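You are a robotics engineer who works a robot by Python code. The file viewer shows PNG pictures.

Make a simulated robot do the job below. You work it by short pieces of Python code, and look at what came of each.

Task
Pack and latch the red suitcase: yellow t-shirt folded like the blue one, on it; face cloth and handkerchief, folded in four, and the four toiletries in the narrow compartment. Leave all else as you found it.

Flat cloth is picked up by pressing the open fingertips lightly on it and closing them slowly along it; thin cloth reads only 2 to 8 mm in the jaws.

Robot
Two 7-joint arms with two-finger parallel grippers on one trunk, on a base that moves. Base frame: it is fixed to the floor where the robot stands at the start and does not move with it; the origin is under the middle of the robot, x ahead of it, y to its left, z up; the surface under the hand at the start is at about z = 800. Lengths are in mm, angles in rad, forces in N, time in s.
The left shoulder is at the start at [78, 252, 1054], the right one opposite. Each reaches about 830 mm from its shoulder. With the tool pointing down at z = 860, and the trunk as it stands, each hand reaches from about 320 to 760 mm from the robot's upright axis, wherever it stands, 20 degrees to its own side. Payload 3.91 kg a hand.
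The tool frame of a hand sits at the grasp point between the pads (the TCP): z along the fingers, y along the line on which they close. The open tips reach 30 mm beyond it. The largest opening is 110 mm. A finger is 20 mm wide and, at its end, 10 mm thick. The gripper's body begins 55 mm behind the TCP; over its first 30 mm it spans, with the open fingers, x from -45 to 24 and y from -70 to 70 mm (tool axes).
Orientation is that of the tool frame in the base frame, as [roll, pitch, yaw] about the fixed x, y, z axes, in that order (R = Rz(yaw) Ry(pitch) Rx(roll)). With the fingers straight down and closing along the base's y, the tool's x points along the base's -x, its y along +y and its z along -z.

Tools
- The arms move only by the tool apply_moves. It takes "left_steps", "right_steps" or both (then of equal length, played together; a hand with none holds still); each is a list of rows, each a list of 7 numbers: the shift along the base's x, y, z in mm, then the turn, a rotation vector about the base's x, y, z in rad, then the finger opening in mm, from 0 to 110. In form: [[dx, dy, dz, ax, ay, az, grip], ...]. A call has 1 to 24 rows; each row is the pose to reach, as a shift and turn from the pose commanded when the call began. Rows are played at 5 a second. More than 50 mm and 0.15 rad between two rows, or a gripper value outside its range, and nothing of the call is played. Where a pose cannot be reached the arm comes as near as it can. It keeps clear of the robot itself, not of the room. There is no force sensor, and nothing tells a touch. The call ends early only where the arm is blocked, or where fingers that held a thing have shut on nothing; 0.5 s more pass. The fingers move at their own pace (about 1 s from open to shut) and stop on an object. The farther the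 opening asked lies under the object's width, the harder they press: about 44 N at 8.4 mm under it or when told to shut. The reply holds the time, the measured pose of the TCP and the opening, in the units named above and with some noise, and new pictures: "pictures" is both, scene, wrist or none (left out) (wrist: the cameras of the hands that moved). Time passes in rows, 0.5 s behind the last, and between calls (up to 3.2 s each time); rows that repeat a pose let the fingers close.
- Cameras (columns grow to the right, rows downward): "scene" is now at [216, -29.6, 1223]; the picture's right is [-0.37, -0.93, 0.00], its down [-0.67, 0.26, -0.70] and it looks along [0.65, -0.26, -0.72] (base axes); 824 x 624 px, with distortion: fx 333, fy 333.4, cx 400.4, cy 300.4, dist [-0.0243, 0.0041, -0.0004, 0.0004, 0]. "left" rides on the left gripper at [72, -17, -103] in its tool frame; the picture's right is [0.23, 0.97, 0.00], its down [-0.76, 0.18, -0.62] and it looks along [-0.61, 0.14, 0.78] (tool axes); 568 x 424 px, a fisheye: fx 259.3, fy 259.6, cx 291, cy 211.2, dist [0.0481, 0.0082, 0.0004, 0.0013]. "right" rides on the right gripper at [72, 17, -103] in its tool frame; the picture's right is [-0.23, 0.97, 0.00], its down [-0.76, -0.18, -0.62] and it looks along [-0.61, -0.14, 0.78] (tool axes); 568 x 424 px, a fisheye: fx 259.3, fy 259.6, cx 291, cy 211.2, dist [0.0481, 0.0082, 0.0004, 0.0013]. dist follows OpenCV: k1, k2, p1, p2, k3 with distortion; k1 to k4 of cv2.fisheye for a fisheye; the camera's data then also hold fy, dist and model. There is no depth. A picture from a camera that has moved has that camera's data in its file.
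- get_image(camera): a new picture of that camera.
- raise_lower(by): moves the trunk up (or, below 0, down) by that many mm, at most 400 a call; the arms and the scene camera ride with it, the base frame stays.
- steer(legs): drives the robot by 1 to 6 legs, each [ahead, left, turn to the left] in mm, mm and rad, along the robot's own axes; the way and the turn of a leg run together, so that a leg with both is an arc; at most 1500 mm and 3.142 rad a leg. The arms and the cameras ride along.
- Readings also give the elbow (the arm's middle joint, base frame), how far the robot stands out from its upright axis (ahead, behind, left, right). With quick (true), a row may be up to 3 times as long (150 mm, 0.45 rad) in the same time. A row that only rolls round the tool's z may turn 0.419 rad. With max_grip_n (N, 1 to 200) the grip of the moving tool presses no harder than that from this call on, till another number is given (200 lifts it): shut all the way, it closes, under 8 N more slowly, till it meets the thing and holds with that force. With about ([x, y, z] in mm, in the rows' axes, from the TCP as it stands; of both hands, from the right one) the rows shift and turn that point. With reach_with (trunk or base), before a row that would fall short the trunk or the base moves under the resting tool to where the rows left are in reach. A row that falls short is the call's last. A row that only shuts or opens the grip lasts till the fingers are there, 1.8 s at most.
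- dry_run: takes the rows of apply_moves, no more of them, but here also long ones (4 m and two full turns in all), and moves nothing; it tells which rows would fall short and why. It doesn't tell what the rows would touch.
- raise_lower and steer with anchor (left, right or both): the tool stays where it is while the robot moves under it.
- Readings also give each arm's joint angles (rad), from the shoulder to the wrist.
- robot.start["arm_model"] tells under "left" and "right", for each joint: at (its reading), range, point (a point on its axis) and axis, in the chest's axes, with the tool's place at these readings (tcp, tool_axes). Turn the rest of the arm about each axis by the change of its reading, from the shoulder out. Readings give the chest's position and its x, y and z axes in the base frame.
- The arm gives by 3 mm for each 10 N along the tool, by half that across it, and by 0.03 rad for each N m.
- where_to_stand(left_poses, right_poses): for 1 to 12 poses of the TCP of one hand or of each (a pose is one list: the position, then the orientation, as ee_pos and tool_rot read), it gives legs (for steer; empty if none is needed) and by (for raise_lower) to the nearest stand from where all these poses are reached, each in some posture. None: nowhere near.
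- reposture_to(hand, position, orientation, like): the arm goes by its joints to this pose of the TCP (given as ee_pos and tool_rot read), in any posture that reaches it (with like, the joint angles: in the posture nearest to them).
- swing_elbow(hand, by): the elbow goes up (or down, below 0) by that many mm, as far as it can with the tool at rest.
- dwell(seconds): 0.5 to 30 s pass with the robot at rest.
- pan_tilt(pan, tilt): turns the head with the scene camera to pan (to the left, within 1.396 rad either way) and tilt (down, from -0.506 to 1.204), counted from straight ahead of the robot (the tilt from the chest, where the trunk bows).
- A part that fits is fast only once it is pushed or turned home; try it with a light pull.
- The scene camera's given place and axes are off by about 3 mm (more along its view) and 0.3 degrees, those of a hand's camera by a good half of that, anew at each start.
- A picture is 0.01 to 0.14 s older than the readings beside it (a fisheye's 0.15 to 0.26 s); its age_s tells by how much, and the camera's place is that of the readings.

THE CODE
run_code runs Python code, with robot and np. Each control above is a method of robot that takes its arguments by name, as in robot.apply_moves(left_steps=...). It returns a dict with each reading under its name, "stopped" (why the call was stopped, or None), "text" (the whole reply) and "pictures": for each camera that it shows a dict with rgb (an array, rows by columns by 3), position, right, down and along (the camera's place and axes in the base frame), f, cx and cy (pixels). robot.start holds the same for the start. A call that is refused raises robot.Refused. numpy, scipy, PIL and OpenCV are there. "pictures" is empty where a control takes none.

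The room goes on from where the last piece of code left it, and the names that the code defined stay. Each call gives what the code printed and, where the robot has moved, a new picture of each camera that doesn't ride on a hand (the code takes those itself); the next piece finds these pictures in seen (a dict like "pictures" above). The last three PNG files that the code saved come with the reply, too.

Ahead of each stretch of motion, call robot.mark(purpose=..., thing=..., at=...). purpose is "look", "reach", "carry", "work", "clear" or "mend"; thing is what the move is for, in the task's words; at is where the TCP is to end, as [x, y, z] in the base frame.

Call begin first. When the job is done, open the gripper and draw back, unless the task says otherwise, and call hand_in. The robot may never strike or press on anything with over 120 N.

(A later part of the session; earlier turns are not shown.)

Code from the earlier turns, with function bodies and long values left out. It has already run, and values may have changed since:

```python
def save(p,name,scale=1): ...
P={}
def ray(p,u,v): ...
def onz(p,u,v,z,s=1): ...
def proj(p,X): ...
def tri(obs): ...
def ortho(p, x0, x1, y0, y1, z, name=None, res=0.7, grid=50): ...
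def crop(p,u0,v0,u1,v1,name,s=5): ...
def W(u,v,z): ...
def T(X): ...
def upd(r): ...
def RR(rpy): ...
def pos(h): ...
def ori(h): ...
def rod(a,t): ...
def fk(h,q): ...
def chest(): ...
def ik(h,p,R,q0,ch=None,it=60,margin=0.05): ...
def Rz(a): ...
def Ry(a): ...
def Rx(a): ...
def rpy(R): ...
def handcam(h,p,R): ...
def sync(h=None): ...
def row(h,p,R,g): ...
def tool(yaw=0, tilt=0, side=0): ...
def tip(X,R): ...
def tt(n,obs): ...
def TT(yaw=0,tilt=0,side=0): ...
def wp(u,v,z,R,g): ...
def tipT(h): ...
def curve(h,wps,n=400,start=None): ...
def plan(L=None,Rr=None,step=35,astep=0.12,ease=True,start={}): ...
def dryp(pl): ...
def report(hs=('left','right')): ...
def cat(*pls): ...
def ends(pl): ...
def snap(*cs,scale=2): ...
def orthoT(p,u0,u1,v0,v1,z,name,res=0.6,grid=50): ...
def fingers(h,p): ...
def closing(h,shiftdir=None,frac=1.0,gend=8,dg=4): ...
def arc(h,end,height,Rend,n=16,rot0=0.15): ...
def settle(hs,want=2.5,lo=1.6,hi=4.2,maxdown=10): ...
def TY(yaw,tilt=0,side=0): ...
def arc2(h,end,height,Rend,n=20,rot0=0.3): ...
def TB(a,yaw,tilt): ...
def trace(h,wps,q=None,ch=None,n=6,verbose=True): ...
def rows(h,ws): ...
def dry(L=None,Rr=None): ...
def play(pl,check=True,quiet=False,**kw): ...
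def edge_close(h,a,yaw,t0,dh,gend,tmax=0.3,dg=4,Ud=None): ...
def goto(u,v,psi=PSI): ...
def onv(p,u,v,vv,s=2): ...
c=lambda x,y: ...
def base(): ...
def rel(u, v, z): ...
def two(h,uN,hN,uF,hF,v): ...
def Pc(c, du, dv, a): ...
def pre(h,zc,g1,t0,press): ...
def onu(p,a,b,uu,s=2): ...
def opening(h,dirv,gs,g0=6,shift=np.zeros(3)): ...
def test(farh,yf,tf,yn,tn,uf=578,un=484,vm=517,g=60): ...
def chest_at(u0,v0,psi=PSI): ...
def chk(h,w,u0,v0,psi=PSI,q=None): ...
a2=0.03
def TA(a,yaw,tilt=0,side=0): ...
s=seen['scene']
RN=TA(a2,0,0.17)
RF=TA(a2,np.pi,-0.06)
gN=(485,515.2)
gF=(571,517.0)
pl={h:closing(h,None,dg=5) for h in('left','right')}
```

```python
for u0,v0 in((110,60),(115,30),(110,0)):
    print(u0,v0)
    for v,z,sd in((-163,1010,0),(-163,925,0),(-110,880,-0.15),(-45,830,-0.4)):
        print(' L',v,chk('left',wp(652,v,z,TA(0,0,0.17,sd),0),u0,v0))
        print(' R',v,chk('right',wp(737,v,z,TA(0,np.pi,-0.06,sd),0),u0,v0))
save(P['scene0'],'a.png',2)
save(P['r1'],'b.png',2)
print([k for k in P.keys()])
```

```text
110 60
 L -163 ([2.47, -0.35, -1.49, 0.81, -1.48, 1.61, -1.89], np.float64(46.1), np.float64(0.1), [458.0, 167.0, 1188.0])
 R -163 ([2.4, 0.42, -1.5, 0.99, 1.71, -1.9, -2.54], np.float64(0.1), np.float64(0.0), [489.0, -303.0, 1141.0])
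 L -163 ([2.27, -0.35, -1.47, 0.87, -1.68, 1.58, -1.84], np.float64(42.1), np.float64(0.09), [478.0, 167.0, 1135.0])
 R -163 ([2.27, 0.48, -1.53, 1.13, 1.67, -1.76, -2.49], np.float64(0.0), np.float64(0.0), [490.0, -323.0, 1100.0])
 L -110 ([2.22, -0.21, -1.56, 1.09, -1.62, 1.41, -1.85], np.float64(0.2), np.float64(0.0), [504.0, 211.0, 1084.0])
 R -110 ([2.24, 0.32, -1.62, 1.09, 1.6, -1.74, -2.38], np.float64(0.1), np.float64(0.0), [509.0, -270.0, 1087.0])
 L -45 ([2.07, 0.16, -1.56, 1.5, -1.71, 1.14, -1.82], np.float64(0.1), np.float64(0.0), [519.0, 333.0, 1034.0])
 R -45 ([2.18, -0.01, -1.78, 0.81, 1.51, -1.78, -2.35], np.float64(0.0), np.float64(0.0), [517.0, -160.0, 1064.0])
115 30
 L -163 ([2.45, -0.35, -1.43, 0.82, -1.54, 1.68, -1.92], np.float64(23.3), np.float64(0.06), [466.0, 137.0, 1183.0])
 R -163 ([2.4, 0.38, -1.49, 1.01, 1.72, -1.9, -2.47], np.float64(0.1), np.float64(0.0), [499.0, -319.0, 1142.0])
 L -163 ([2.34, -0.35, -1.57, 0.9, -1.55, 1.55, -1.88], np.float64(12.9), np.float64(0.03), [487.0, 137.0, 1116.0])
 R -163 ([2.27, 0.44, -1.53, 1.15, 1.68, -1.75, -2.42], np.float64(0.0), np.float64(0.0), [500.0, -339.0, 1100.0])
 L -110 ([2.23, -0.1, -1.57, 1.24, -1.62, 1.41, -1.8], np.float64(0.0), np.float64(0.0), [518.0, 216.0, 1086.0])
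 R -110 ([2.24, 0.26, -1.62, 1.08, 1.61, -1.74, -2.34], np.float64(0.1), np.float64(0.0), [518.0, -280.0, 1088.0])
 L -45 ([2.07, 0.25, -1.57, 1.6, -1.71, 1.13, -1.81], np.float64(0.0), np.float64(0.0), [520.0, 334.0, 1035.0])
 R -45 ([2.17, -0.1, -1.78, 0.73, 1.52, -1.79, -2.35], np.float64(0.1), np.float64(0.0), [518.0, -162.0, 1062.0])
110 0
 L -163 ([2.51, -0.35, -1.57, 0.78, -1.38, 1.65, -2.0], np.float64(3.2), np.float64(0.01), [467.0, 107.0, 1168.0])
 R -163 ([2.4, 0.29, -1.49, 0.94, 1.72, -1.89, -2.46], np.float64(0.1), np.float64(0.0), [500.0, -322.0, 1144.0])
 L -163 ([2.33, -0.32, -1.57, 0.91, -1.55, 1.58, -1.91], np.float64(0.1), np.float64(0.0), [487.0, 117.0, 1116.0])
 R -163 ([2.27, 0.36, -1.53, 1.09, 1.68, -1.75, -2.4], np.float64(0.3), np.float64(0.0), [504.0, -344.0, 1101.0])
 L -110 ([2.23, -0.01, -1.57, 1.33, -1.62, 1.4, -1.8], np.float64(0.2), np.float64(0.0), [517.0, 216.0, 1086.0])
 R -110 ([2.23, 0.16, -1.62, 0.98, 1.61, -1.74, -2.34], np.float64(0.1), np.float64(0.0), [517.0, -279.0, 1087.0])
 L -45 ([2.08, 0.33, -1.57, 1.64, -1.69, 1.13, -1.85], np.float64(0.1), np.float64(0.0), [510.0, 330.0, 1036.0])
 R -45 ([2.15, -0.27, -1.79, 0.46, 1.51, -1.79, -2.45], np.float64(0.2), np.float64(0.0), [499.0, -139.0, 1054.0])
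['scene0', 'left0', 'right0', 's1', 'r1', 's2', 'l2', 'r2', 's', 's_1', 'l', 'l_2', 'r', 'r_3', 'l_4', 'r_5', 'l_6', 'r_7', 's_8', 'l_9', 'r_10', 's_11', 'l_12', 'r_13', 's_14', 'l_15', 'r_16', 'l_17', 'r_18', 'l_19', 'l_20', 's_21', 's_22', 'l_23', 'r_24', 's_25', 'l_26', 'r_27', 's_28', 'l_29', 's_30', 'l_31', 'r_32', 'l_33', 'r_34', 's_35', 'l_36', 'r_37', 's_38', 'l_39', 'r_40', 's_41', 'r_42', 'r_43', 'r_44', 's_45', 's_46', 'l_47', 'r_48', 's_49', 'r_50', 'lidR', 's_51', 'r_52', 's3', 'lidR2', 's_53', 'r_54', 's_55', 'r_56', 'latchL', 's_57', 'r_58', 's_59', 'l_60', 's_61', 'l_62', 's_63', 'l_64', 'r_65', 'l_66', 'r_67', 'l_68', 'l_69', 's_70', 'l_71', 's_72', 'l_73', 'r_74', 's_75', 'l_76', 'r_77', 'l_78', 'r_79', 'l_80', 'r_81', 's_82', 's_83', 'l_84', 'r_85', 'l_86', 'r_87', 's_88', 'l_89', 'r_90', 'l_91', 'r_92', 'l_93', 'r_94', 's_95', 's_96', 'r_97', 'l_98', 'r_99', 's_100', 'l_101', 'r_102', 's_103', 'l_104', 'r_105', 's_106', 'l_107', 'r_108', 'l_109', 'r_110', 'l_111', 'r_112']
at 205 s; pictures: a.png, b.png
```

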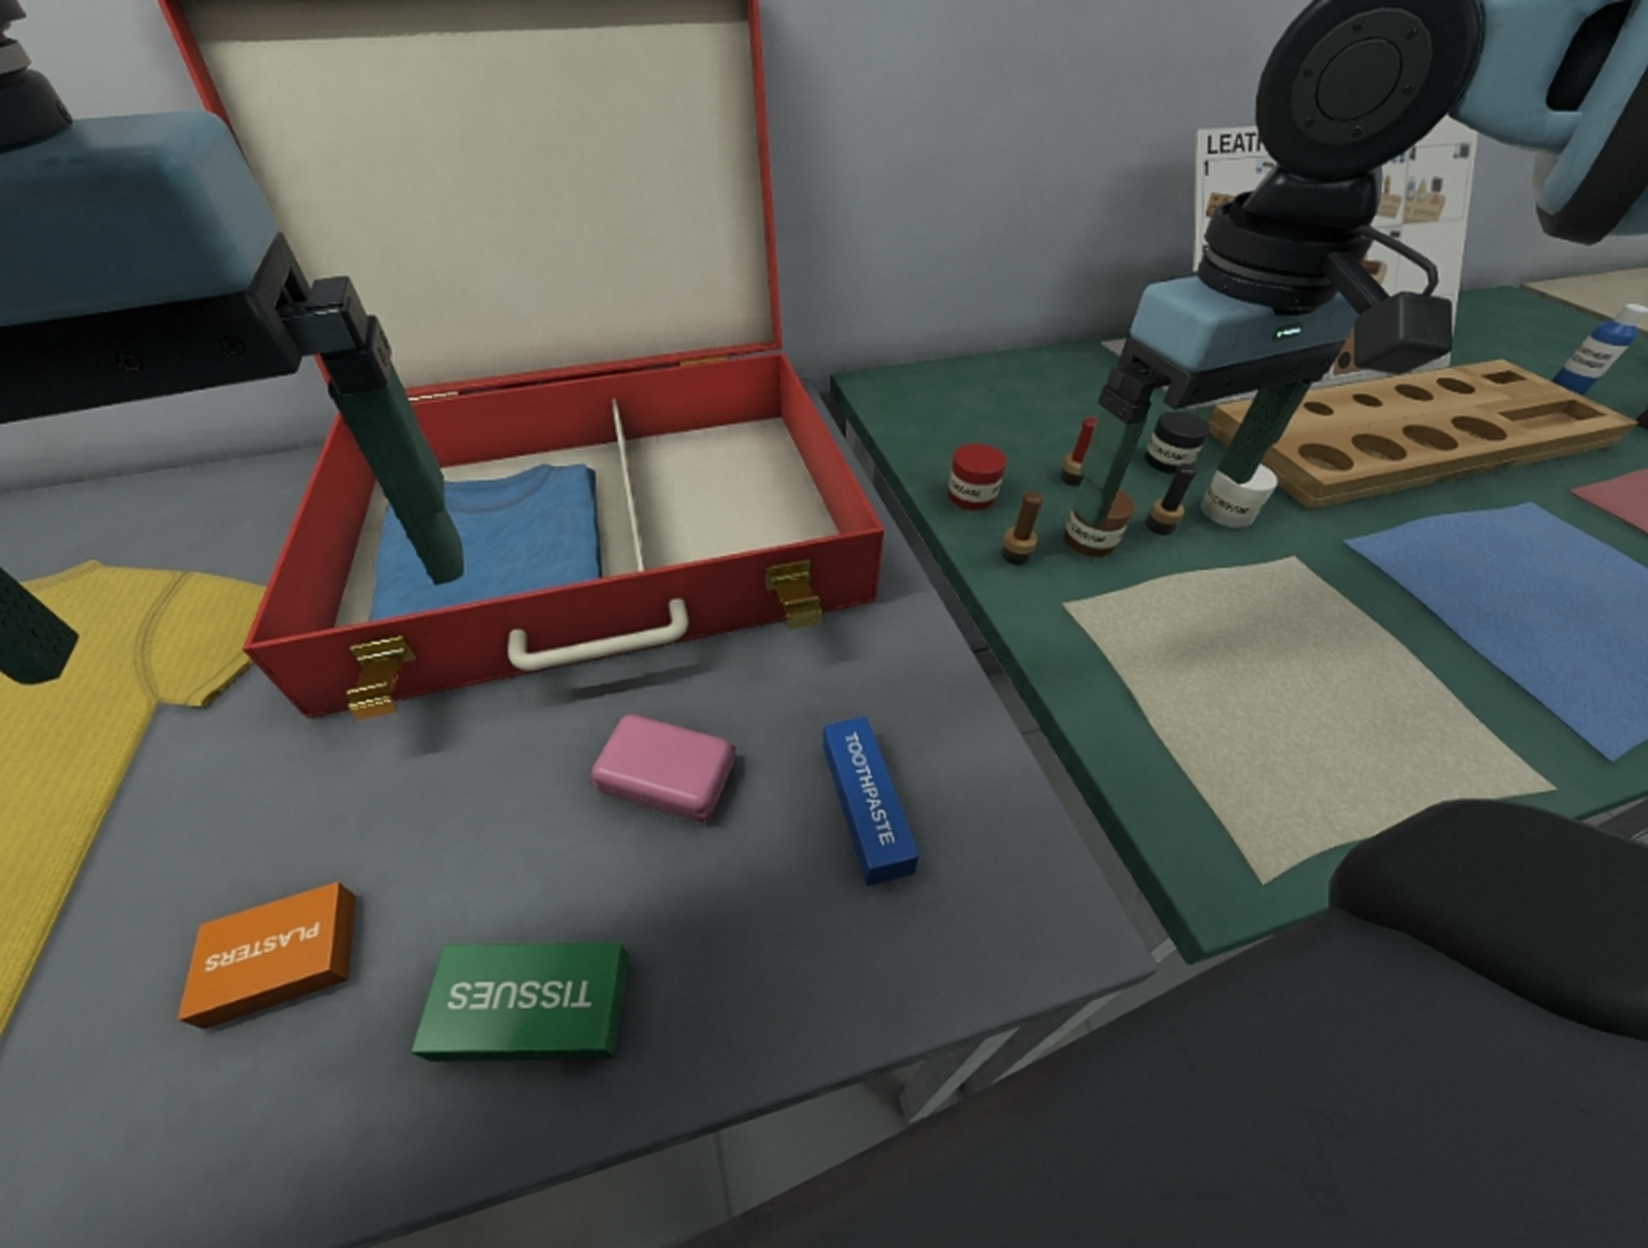

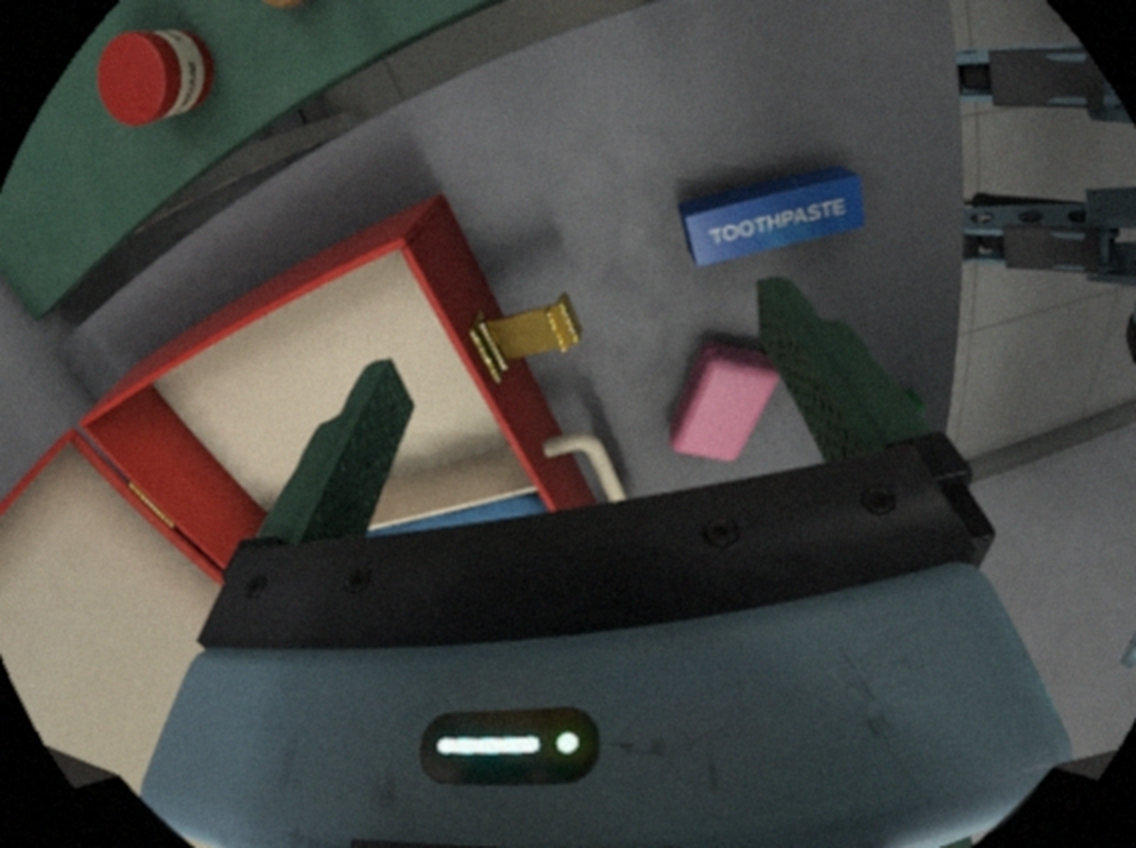

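```python
tt('Rleg outer',[(P['r_94'],878,46,2),(P['l_93'],933,27,2)])
tt('Rleg inner',[(P['r_94'],878,95,2),(P['l_93'],914,62,2)])
tt('Lleg inner',[(P['r_94'],880,222,2),(P['l_93'],868,186,2)])
tt('Lleg outer',[(P['r_94'],879,265,2),(P['l_93'],853,224,2)])
print(base())
p=P['scene0']
for z in (0,200,400,600,750): print(z,T(onz(p,905,1105,z,2)),T(onz(p,945,1050,z,2)),T(onz(p,1000,1040,z,2)))
print('corner',T(onz(p,1157,968,801,2)))
crop(P['scene0'],400,440,640,624,'a.png',5)
```

```text
Rleg outer [ 70.3 364.4 528.4] [4.8, 4.8]
Rleg inner [ 88.  422.3 550. ] [2.3, 2.3]
Lleg inner [ 79.6 590.8 544.1] [3.7, 3.7]
Lleg outer [ 91.5 642.2 568.5] [3.4, 3.4]
[ 52.5 507.5]
0 [ 314.5 -195.3    0. ] [ 362.7 -281.4    0. ] [ 351.1 -370.1    0. ]
200 [ 298.7 -164.6  200. ] [ 339.  -236.6  200. ] [ 329.3 -310.9  200. ]
400 [ 282.9 -134.   400. ] [ 315.4 -191.9  400. ] [ 307.5 -251.6  400. ]
600 [ 267.1 -103.3  600. ] [ 291.7 -147.2  600. ] [ 285.7 -192.4  600. ]
750 [255.2 -80.4 750. ] [ 273.9 -113.7  750. ] [ 269.4 -148.   750. ]
corner [ 270.8 -237.4  801. ]
at 205 s; pictures: a.png
```

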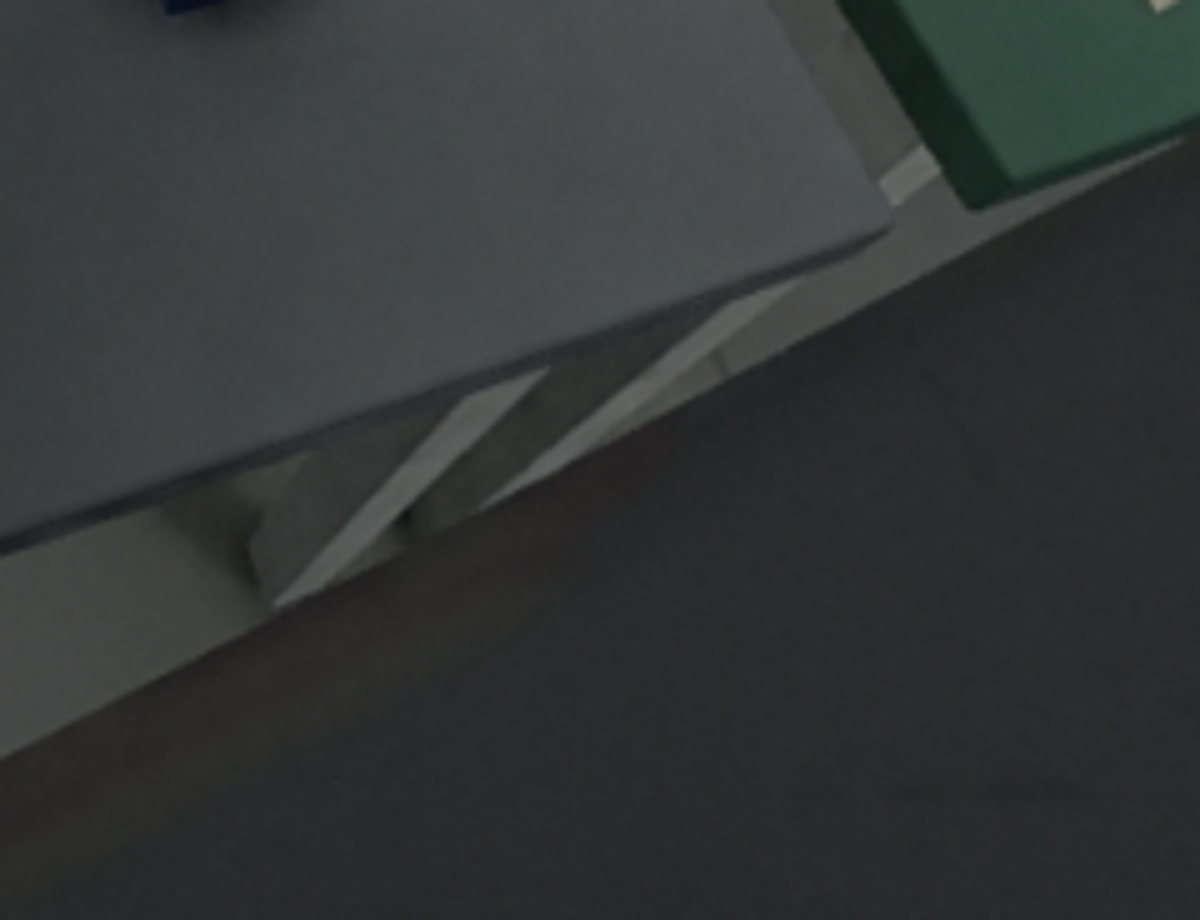

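```python
robot.mark(purpose='carry',thing='face cloth',at=W(540,430,1062).tolist())
RN1=TA(0,0,0.17,-0.1);RF1=TA(0,np.pi,-0.06,-0.1)
L=[wp(486,515,870,RN,0),wp(492,510,945,RN,0),wp(535,440,1032,RN1,0)]
R_=[wp(572,517,865,RF,0),wp(578,511,940,RF,0),wp(621,440,1027,RF1,0)]
pl=plan(L,R_,step=24);print(len(pl['left']))
play(pl)
snap('left','right')
```

```text
12
left tip [ 534.6  440.4 1030.9] err [-0.4  0.3 -1.1] [0.003 0.002 0.001] gap 8.0 q [2.5, 0.08, -1.41, 1.49, -1.38, 1.66, -1.7]
right tip [ 620.6  441.  1026.9] err [-0.5  0.7 -0.1] [ 0.008 -0.002  0.004] gap 8.6 q [2.52, 0.16, -1.6, 1.1, 1.89, -1.87, -2.18]
pic l_113
pic r_114
at 209 s; pictures: scene, left.png, right.png
```

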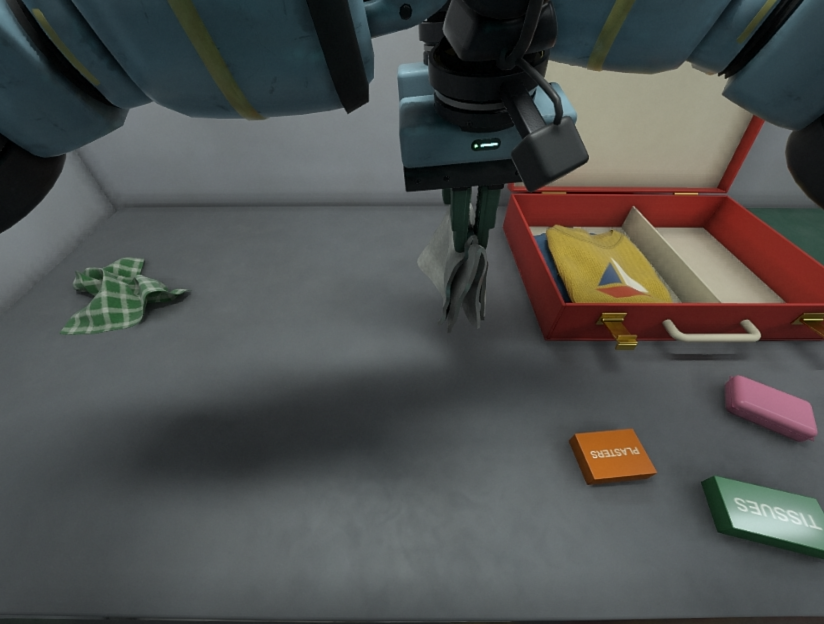

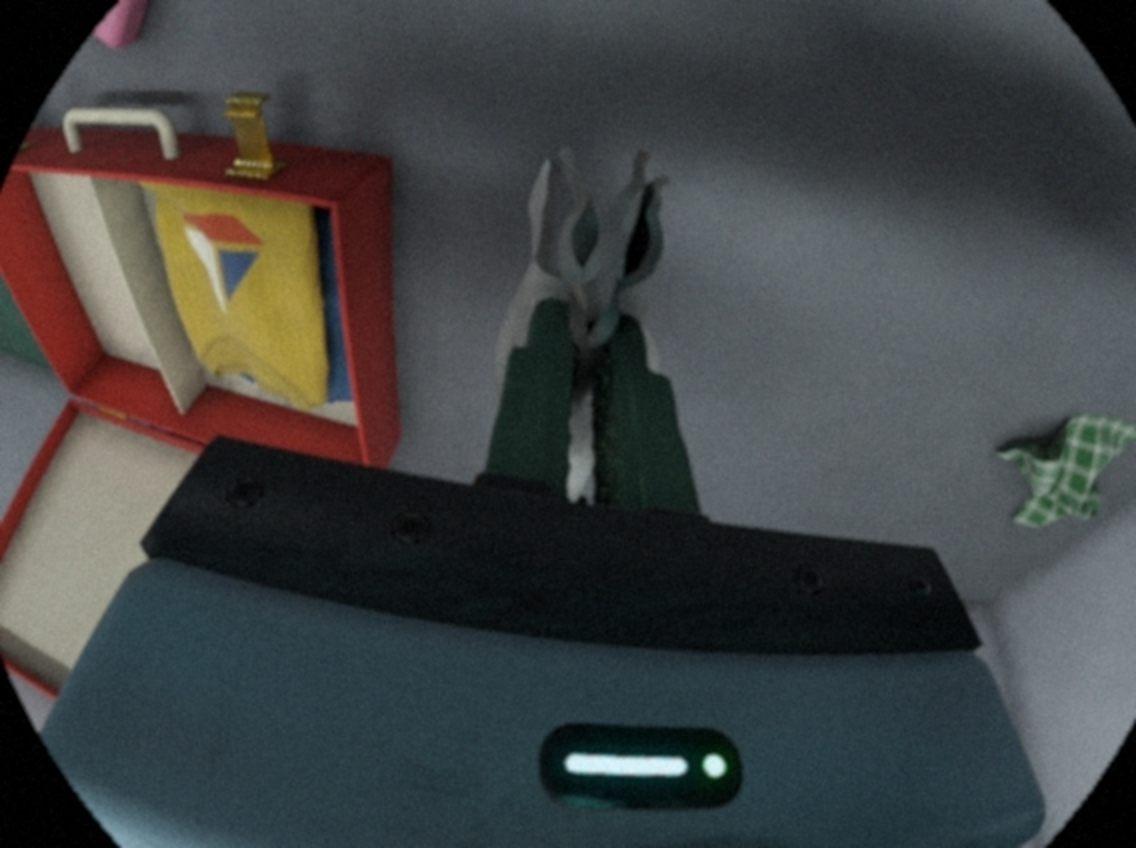

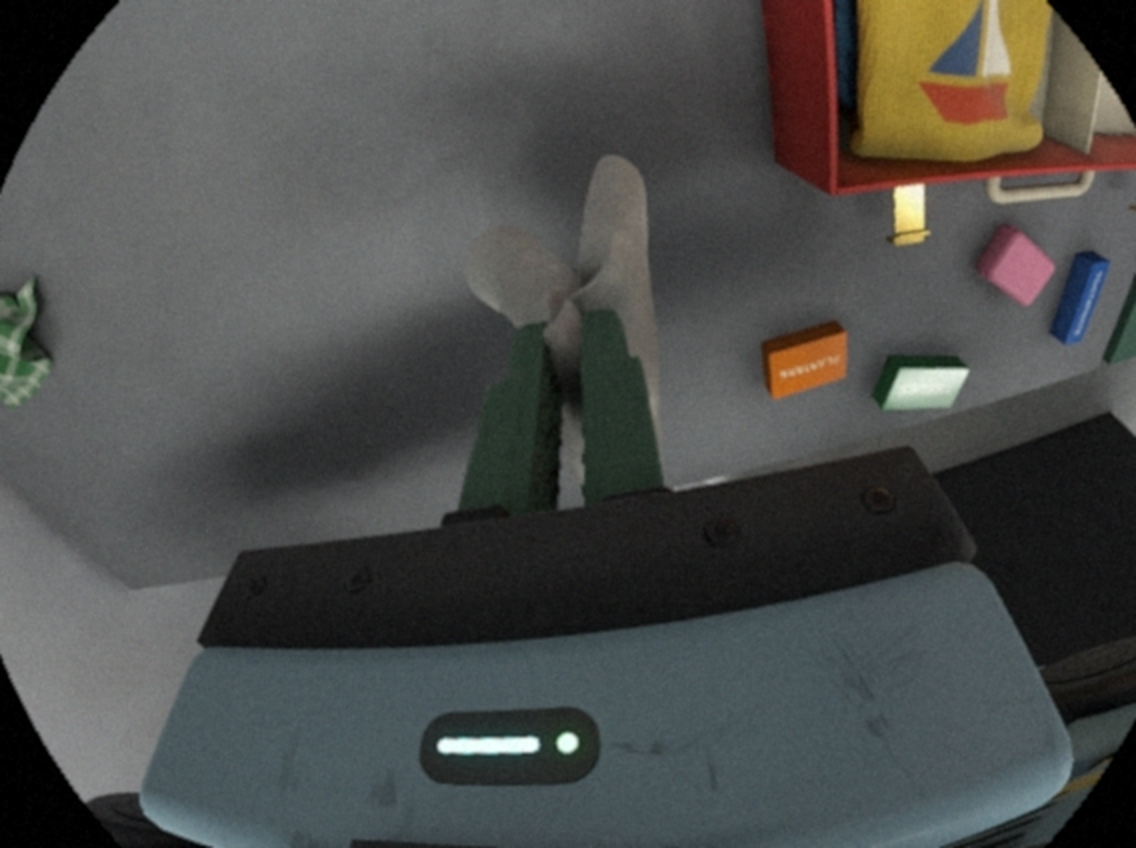

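```python
snap('scene','right')
s=P['s']
crop(s,380,170,540,350,'a.png',7)
tt('left far corner',[(s,417,262,1),(P['r'],490,235,2)])
tt('near L',[(s,449,333,1),(P['l'],645,152,2)])
tt('near R',[(s,479,327,1),(P['l'],565,150,2)])
for uu in (610,630,650): print(onu(P['r'],612,157,uu),onu(P['r'],480,240,uu),onu(s,417,262,uu,1))
```

```text
pic s_115
pic r_116
left far corner [627.8 477.6 933.3] [6.1, 6.1]
near L [508.5 449.7 928.1] [1.8, 1.8]
near R [515.  416.  931.6] [0.9, 0.9]
[610.  394.4 775.7] [610. 485. 885.] [610.  484.8 949.1]
[630.  403.7 859.6] [630.  474.4 944.8] [630.  483.5 932.8]
[650.  413.  943.4] [ 650.   463.8 1004.6] [650.  482.3 916.5]
at 209 s; pictures: scene.png, right.png, a.png
```

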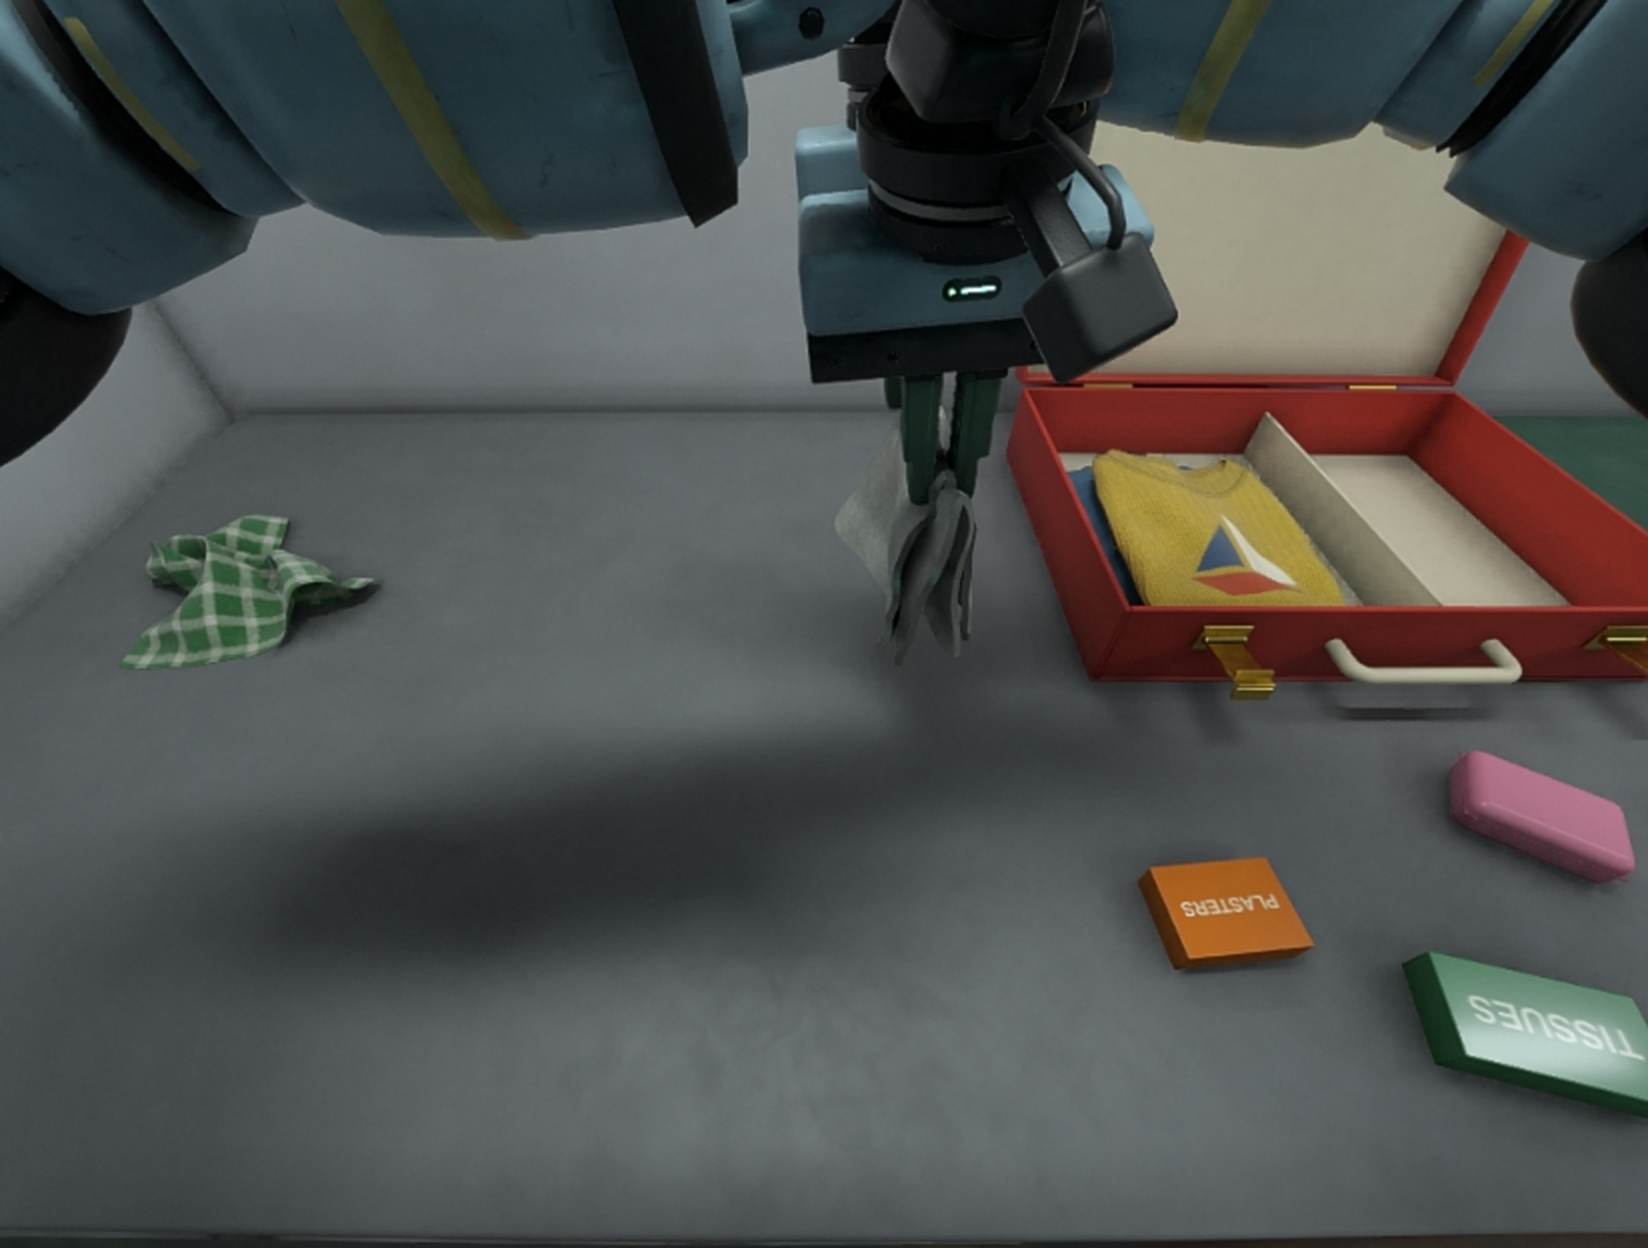

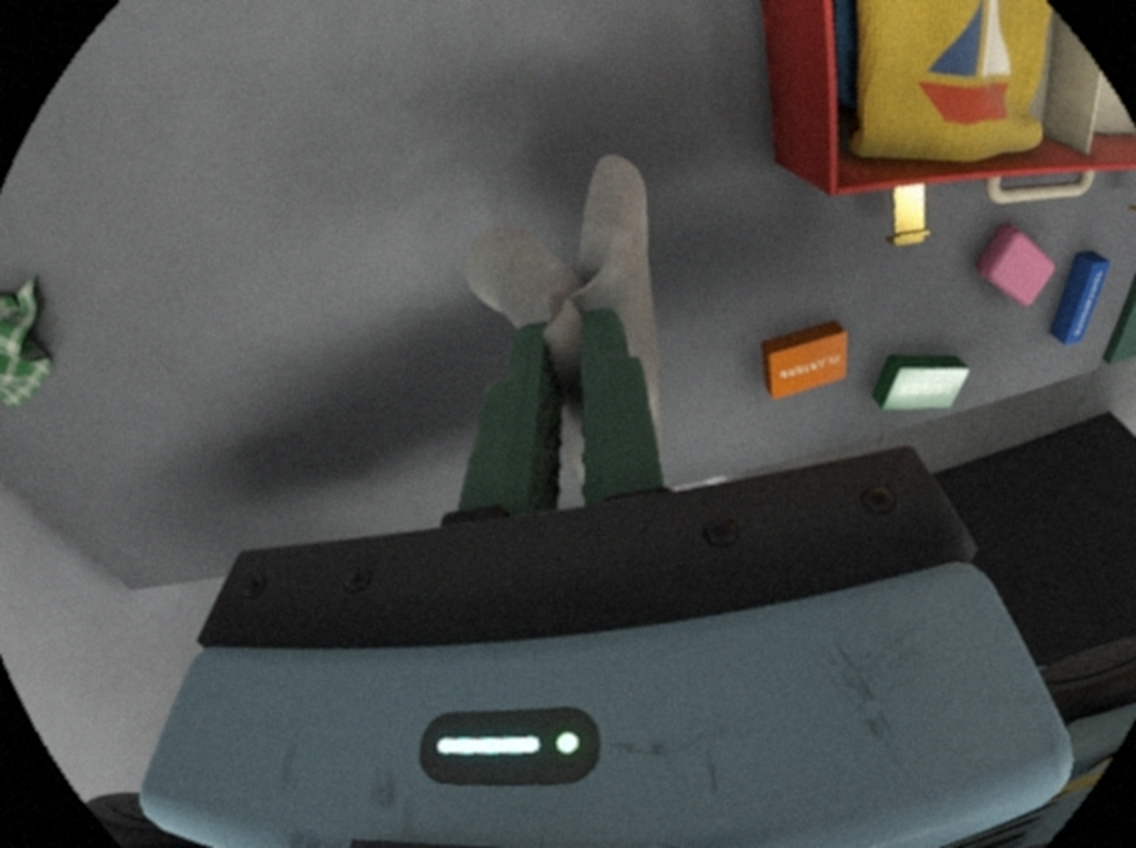

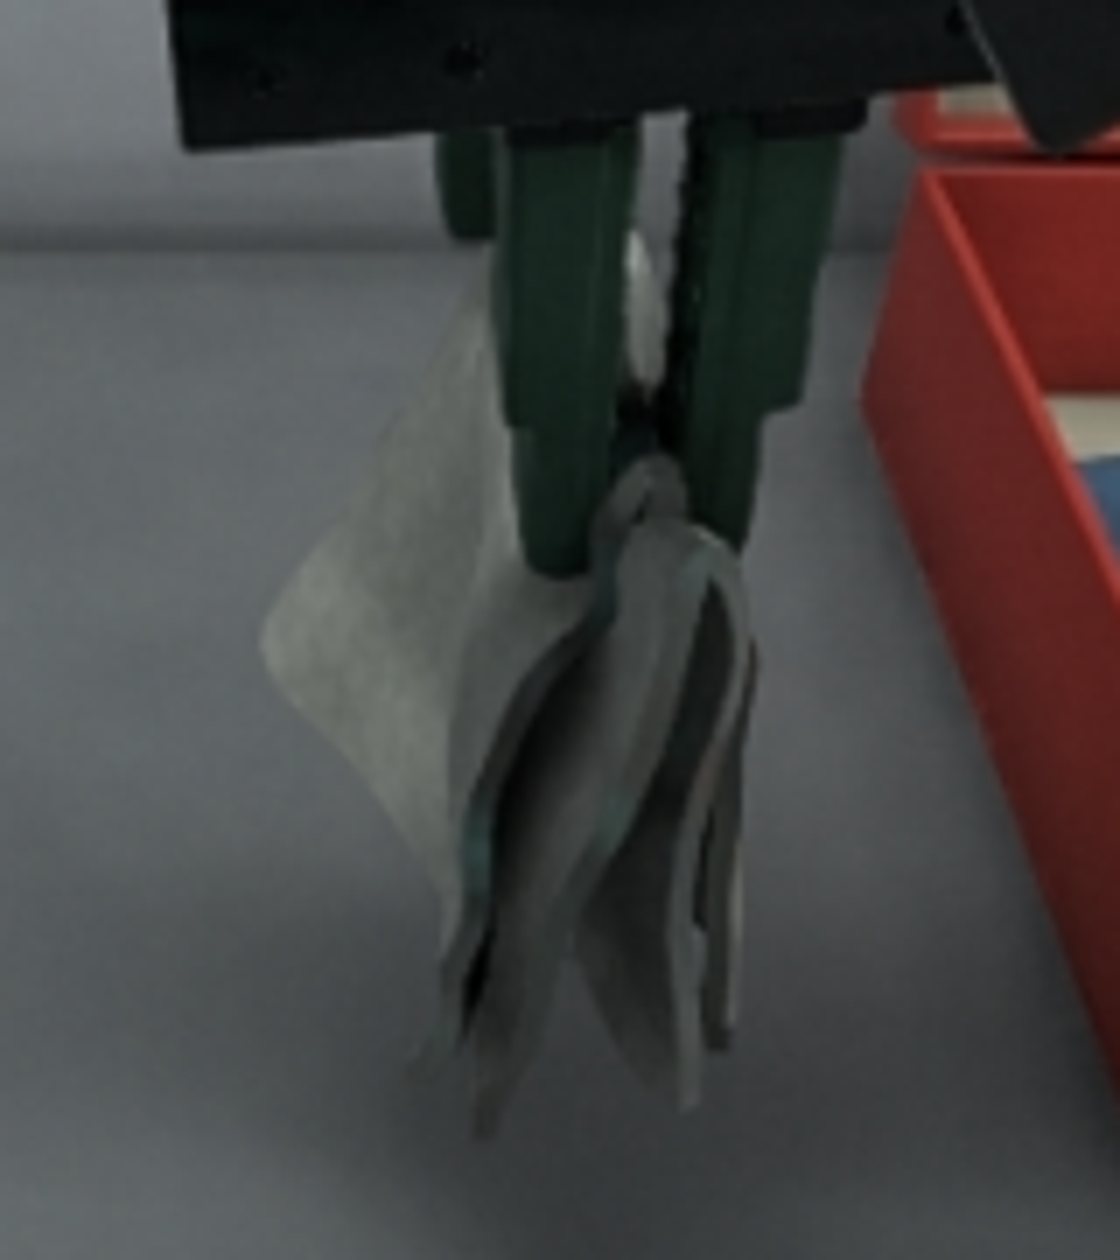

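```python
for u0,v0 in((112,15),(112,30)):
    print(u0,v0)
    for v,z,sd in((-215,1010,-0.4),(-232,962,-0.45),(-180,945,-0.45),(-100,880,-0.4),(-45,832,-0.35)):
        print(' L',v,chk('left',wp(652,v,z,TA(0,0,0.17,sd),0),u0,v0))
        print(' R',v,chk('right',wp(737,v,z,TA(0,np.pi,-0.06,sd),0),u0,v0))
p=P['scene0']
print('red jar',T(onz(p,975,500,800,2)),'brush',T(onz(p,1018,555,800,2)),'green edge',T(onz(p,950,560,800,2)))
```

```text
112 15
 L -215 ([2.38, -0.29, -1.37, 0.9, -1.48, 1.38, -1.95], np.float64(0.0), np.float64(0.0), [490.0, 141.0, 1134.0])
 R -215 ([2.53, 0.27, -1.82, 0.98, 1.66, -1.95, -2.54], np.float64(0.0), np.float64(0.0), [495.0, -300.0, 1172.0])
 L -232 ([2.28, -0.29, -1.41, 0.95, -1.54, 1.27, -1.92], np.float64(0.0), np.float64(0.0), [497.0, 142.0, 1102.0])
 R -232 ([2.46, 0.32, -1.84, 1.08, 1.6, -1.9, -2.49], np.float64(0.0), np.float64(0.0), [499.0, -317.0, 1150.0])
 L -180 ([2.24, -0.1, -1.43, 1.22, -1.57, 1.25, -1.85], np.float64(0.1), np.float64(0.0), [516.0, 203.0, 1091.0])
 R -180 ([2.43, 0.2, -1.84, 1.02, 1.62, -1.9, -2.43], np.float64(0.0), np.float64(0.0), [509.0, -278.0, 1140.0])
 L -100 ([2.15, 0.13, -1.51, 1.49, -1.64, 1.21, -1.81], np.float64(0.1), np.float64(0.0), [524.0, 279.0, 1060.0])
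 R -100 ([2.31, 0.02, -1.85, 0.88, 1.64, -1.8, -2.35], np.float64(0.1), np.float64(0.0), [518.0, -219.0, 1103.0])
 L -45 ([2.1, 0.27, -1.57, 1.61, -1.7, 1.18, -1.81], np.float64(0.2), np.float64(0.0), [519.0, 323.0, 1039.0])
 R -45 ([2.22, -0.13, -1.86, 0.7, 1.64, -1.73, -2.36], np.float64(0.1), np.float64(0.0), [515.0, -168.0, 1070.0])
112 30
 L -215 ([2.39, -0.35, -1.38, 0.81, -1.47, 1.37, -1.98], np.float64(0.2), np.float64(0.0), [481.0, 137.0, 1135.0])
 R -215 ([2.53, 0.3, -1.82, 1.0, 1.65, -1.95, -2.56], np.float64(0.0), np.float64(0.0), [493.0, -296.0, 1171.0])
 L -232 ([2.29, -0.35, -1.41, 0.86, -1.54, 1.27, -1.95], np.float64(0.0), np.float64(0.0), [488.0, 138.0, 1103.0])
 R -232 ([2.47, 0.35, -1.85, 1.1, 1.59, -1.9, -2.51], np.float64(0.0), np.float64(0.0), [496.0, -313.0, 1149.0])
 L -180 ([2.25, -0.15, -1.43, 1.16, -1.57, 1.25, -1.86], np.float64(0.1), np.float64(0.0), [513.0, 202.0, 1092.0])
 R -180 ([2.43, 0.24, -1.84, 1.05, 1.61, -1.89, -2.44], np.float64(0.0), np.float64(0.0), [507.0, -276.0, 1141.0])
 L -100 ([2.16, 0.09, -1.51, 1.45, -1.64, 1.21, -1.8], np.float64(0.1), np.float64(0.0), [524.0, 279.0, 1061.0])
 R -100 ([2.32, 0.07, -1.85, 0.93, 1.63, -1.8, -2.35], np.float64(0.1), np.float64(0.0), [519.0, -219.0, 1104.0])
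 L -45 ([2.1, 0.22, -1.57, 1.57, -1.7, 1.18, -1.8], np.float64(0.2), np.float64(0.0), [521.0, 324.0, 1040.0])
 R -45 ([2.22, -0.08, -1.85, 0.77, 1.64, -1.73, -2.34], np.float64(0.0), np.float64(0.0), [518.0, -171.0, 1073.0])
red jar [ 705.4 -333.5  800. ] brush [ 616.3 -334.7  800. ] green edge [ 627.4 -269.3  800. ]
at 209 s; pictures: none, as the robot has not moved
```

```python
robot.mark(purpose='carry',thing='face cloth',at=W(595,-45,1062).tolist())
r=goto(110,24)
snap('left','right')
```

```text
stopped None base [105.6  25.7   0. ] -0.101 out [680.0, 310.0, 320.0, 340.0] t 213.7
left tip [ 591.2  -39.3 1030.4] err [0. 0. 0.] [0. 0. 0.] gap 8.0 q [2.5, 0.08, -1.41, 1.49, -1.39, 1.66, -1.7]
right tip [ 677.1  -39.4 1026.5] err [0. 0. 0.] [0. 0. 0.] gap 8.6 q [2.52, 0.16, -1.6, 1.1, 1.89, -1.87, -2.18]
pic l_117
pic r_118
at 214 s; pictures: scene, left.png, right.png
```

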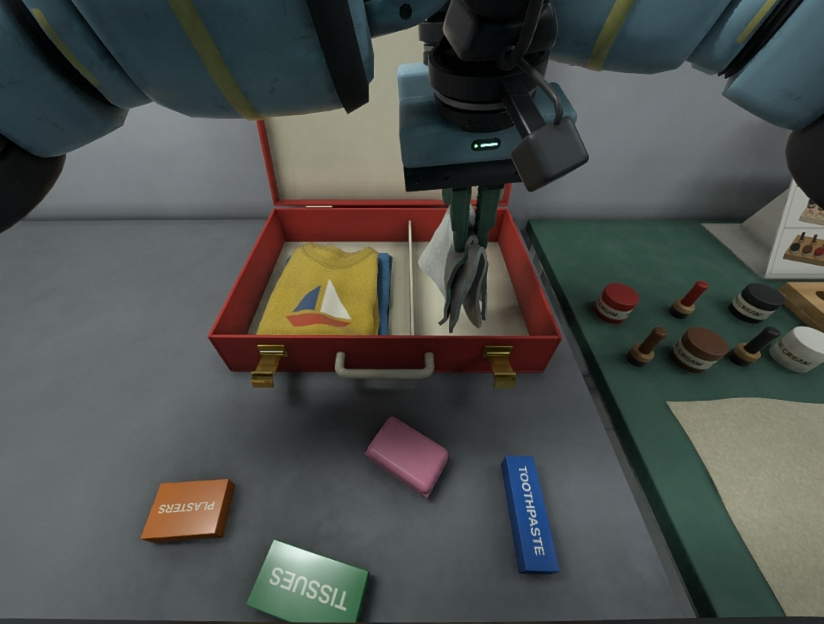

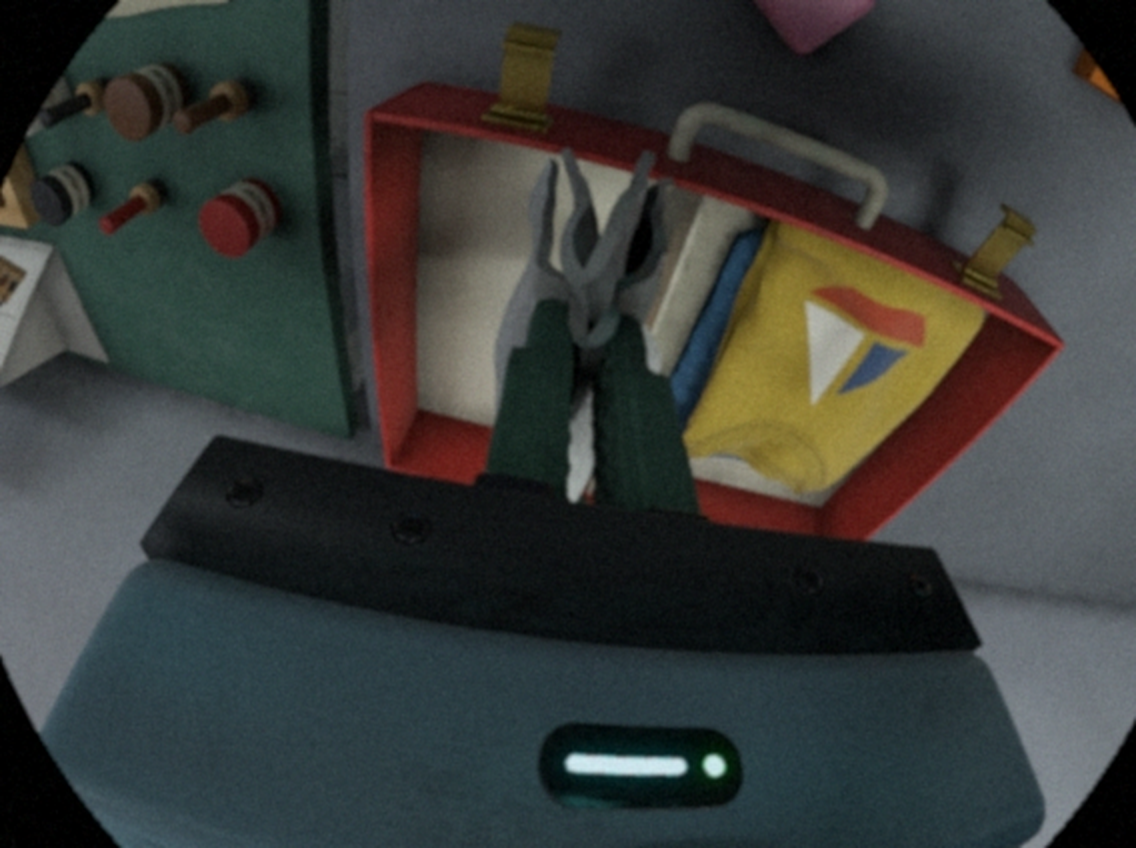

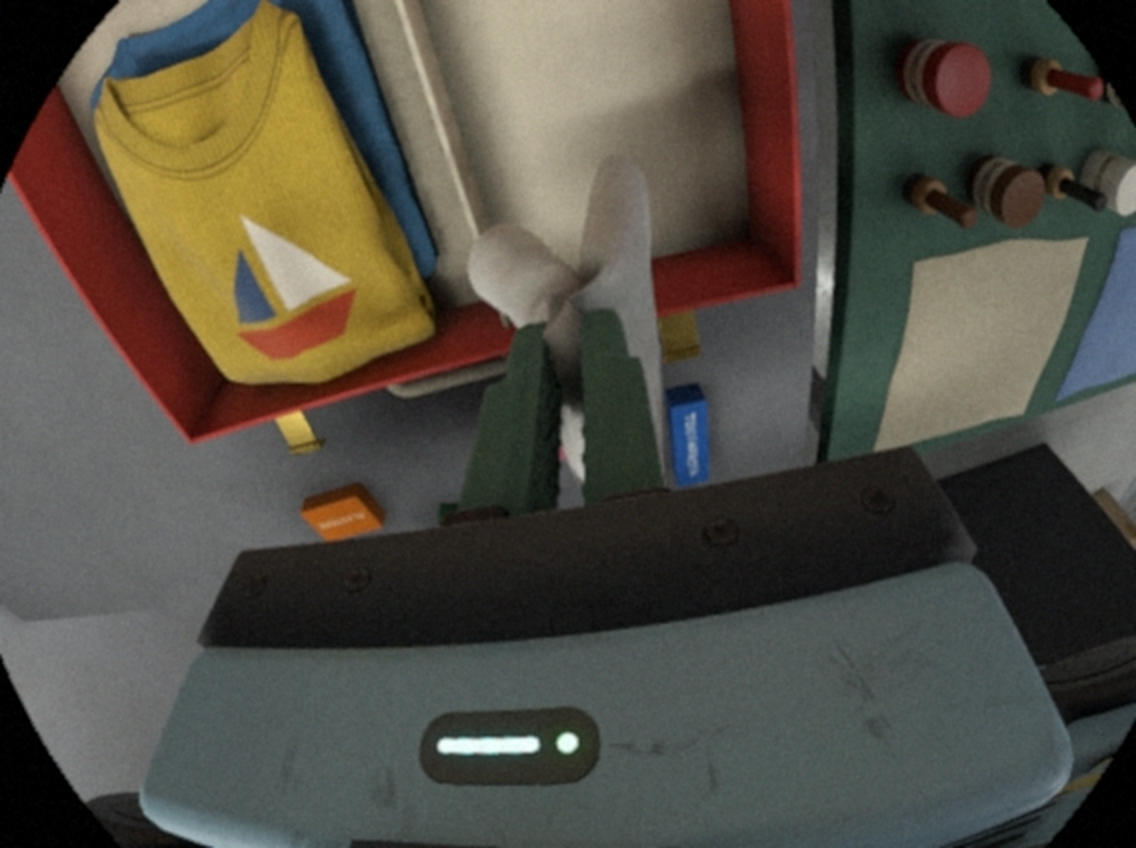

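```python
s=seen['scene'];P['sc1']=s;P['lc1']=P['l'];P['rc1']=P['r']
tt('rim FR',[(s,561,338,1),(P['l'],369,113,2),(P['r'],799,286,2)])
tt('rim FL',[(s,208,337,1),(P['l'],1062,345,2),(P['r'],192,442,2)])
tt('rim BR',[(s,509,208,1),(P['l'],386,470,2)])
tt('floor BR',[(s,499,242,1),(P['l'],417,410,2)])
print('floor FR',T(onz(P['r'],750,240,811,2)))
print('div',T(onz(s,410,222,858)),T(onz(s,412,333,858)),T(onz(P['r'],402,3,858,2)),T(onz(P['r'],470,215,858,2)))
orthoT(s,260,940,-260,320,825,'a.png',res=0.6,grid=50)
orthoT(P['r'],580,920,-220,300,845,'b.png',res=0.45,grid=50)
```

```text
rim FR [ 589.2 -177.8  884.3] [2.8, 2.9, 2.0]
rim FL [590.6 277.1 885. ] [2.6, 6.1, 4.3]
rim BR [ 888.6 -175.3  899.4] [1.6, 1.6]
floor BR [ 893.5 -174.3  818.1] [1.6, 1.6]
floor FR [ 594.1 -171.1  811. ]
div [903.3   8.2 858. ] [621.9  10.7 858. ] [797.2   9.7 858. ] [673.7  11.2 858. ]
at 214 s; pictures: a.png, b.png
```

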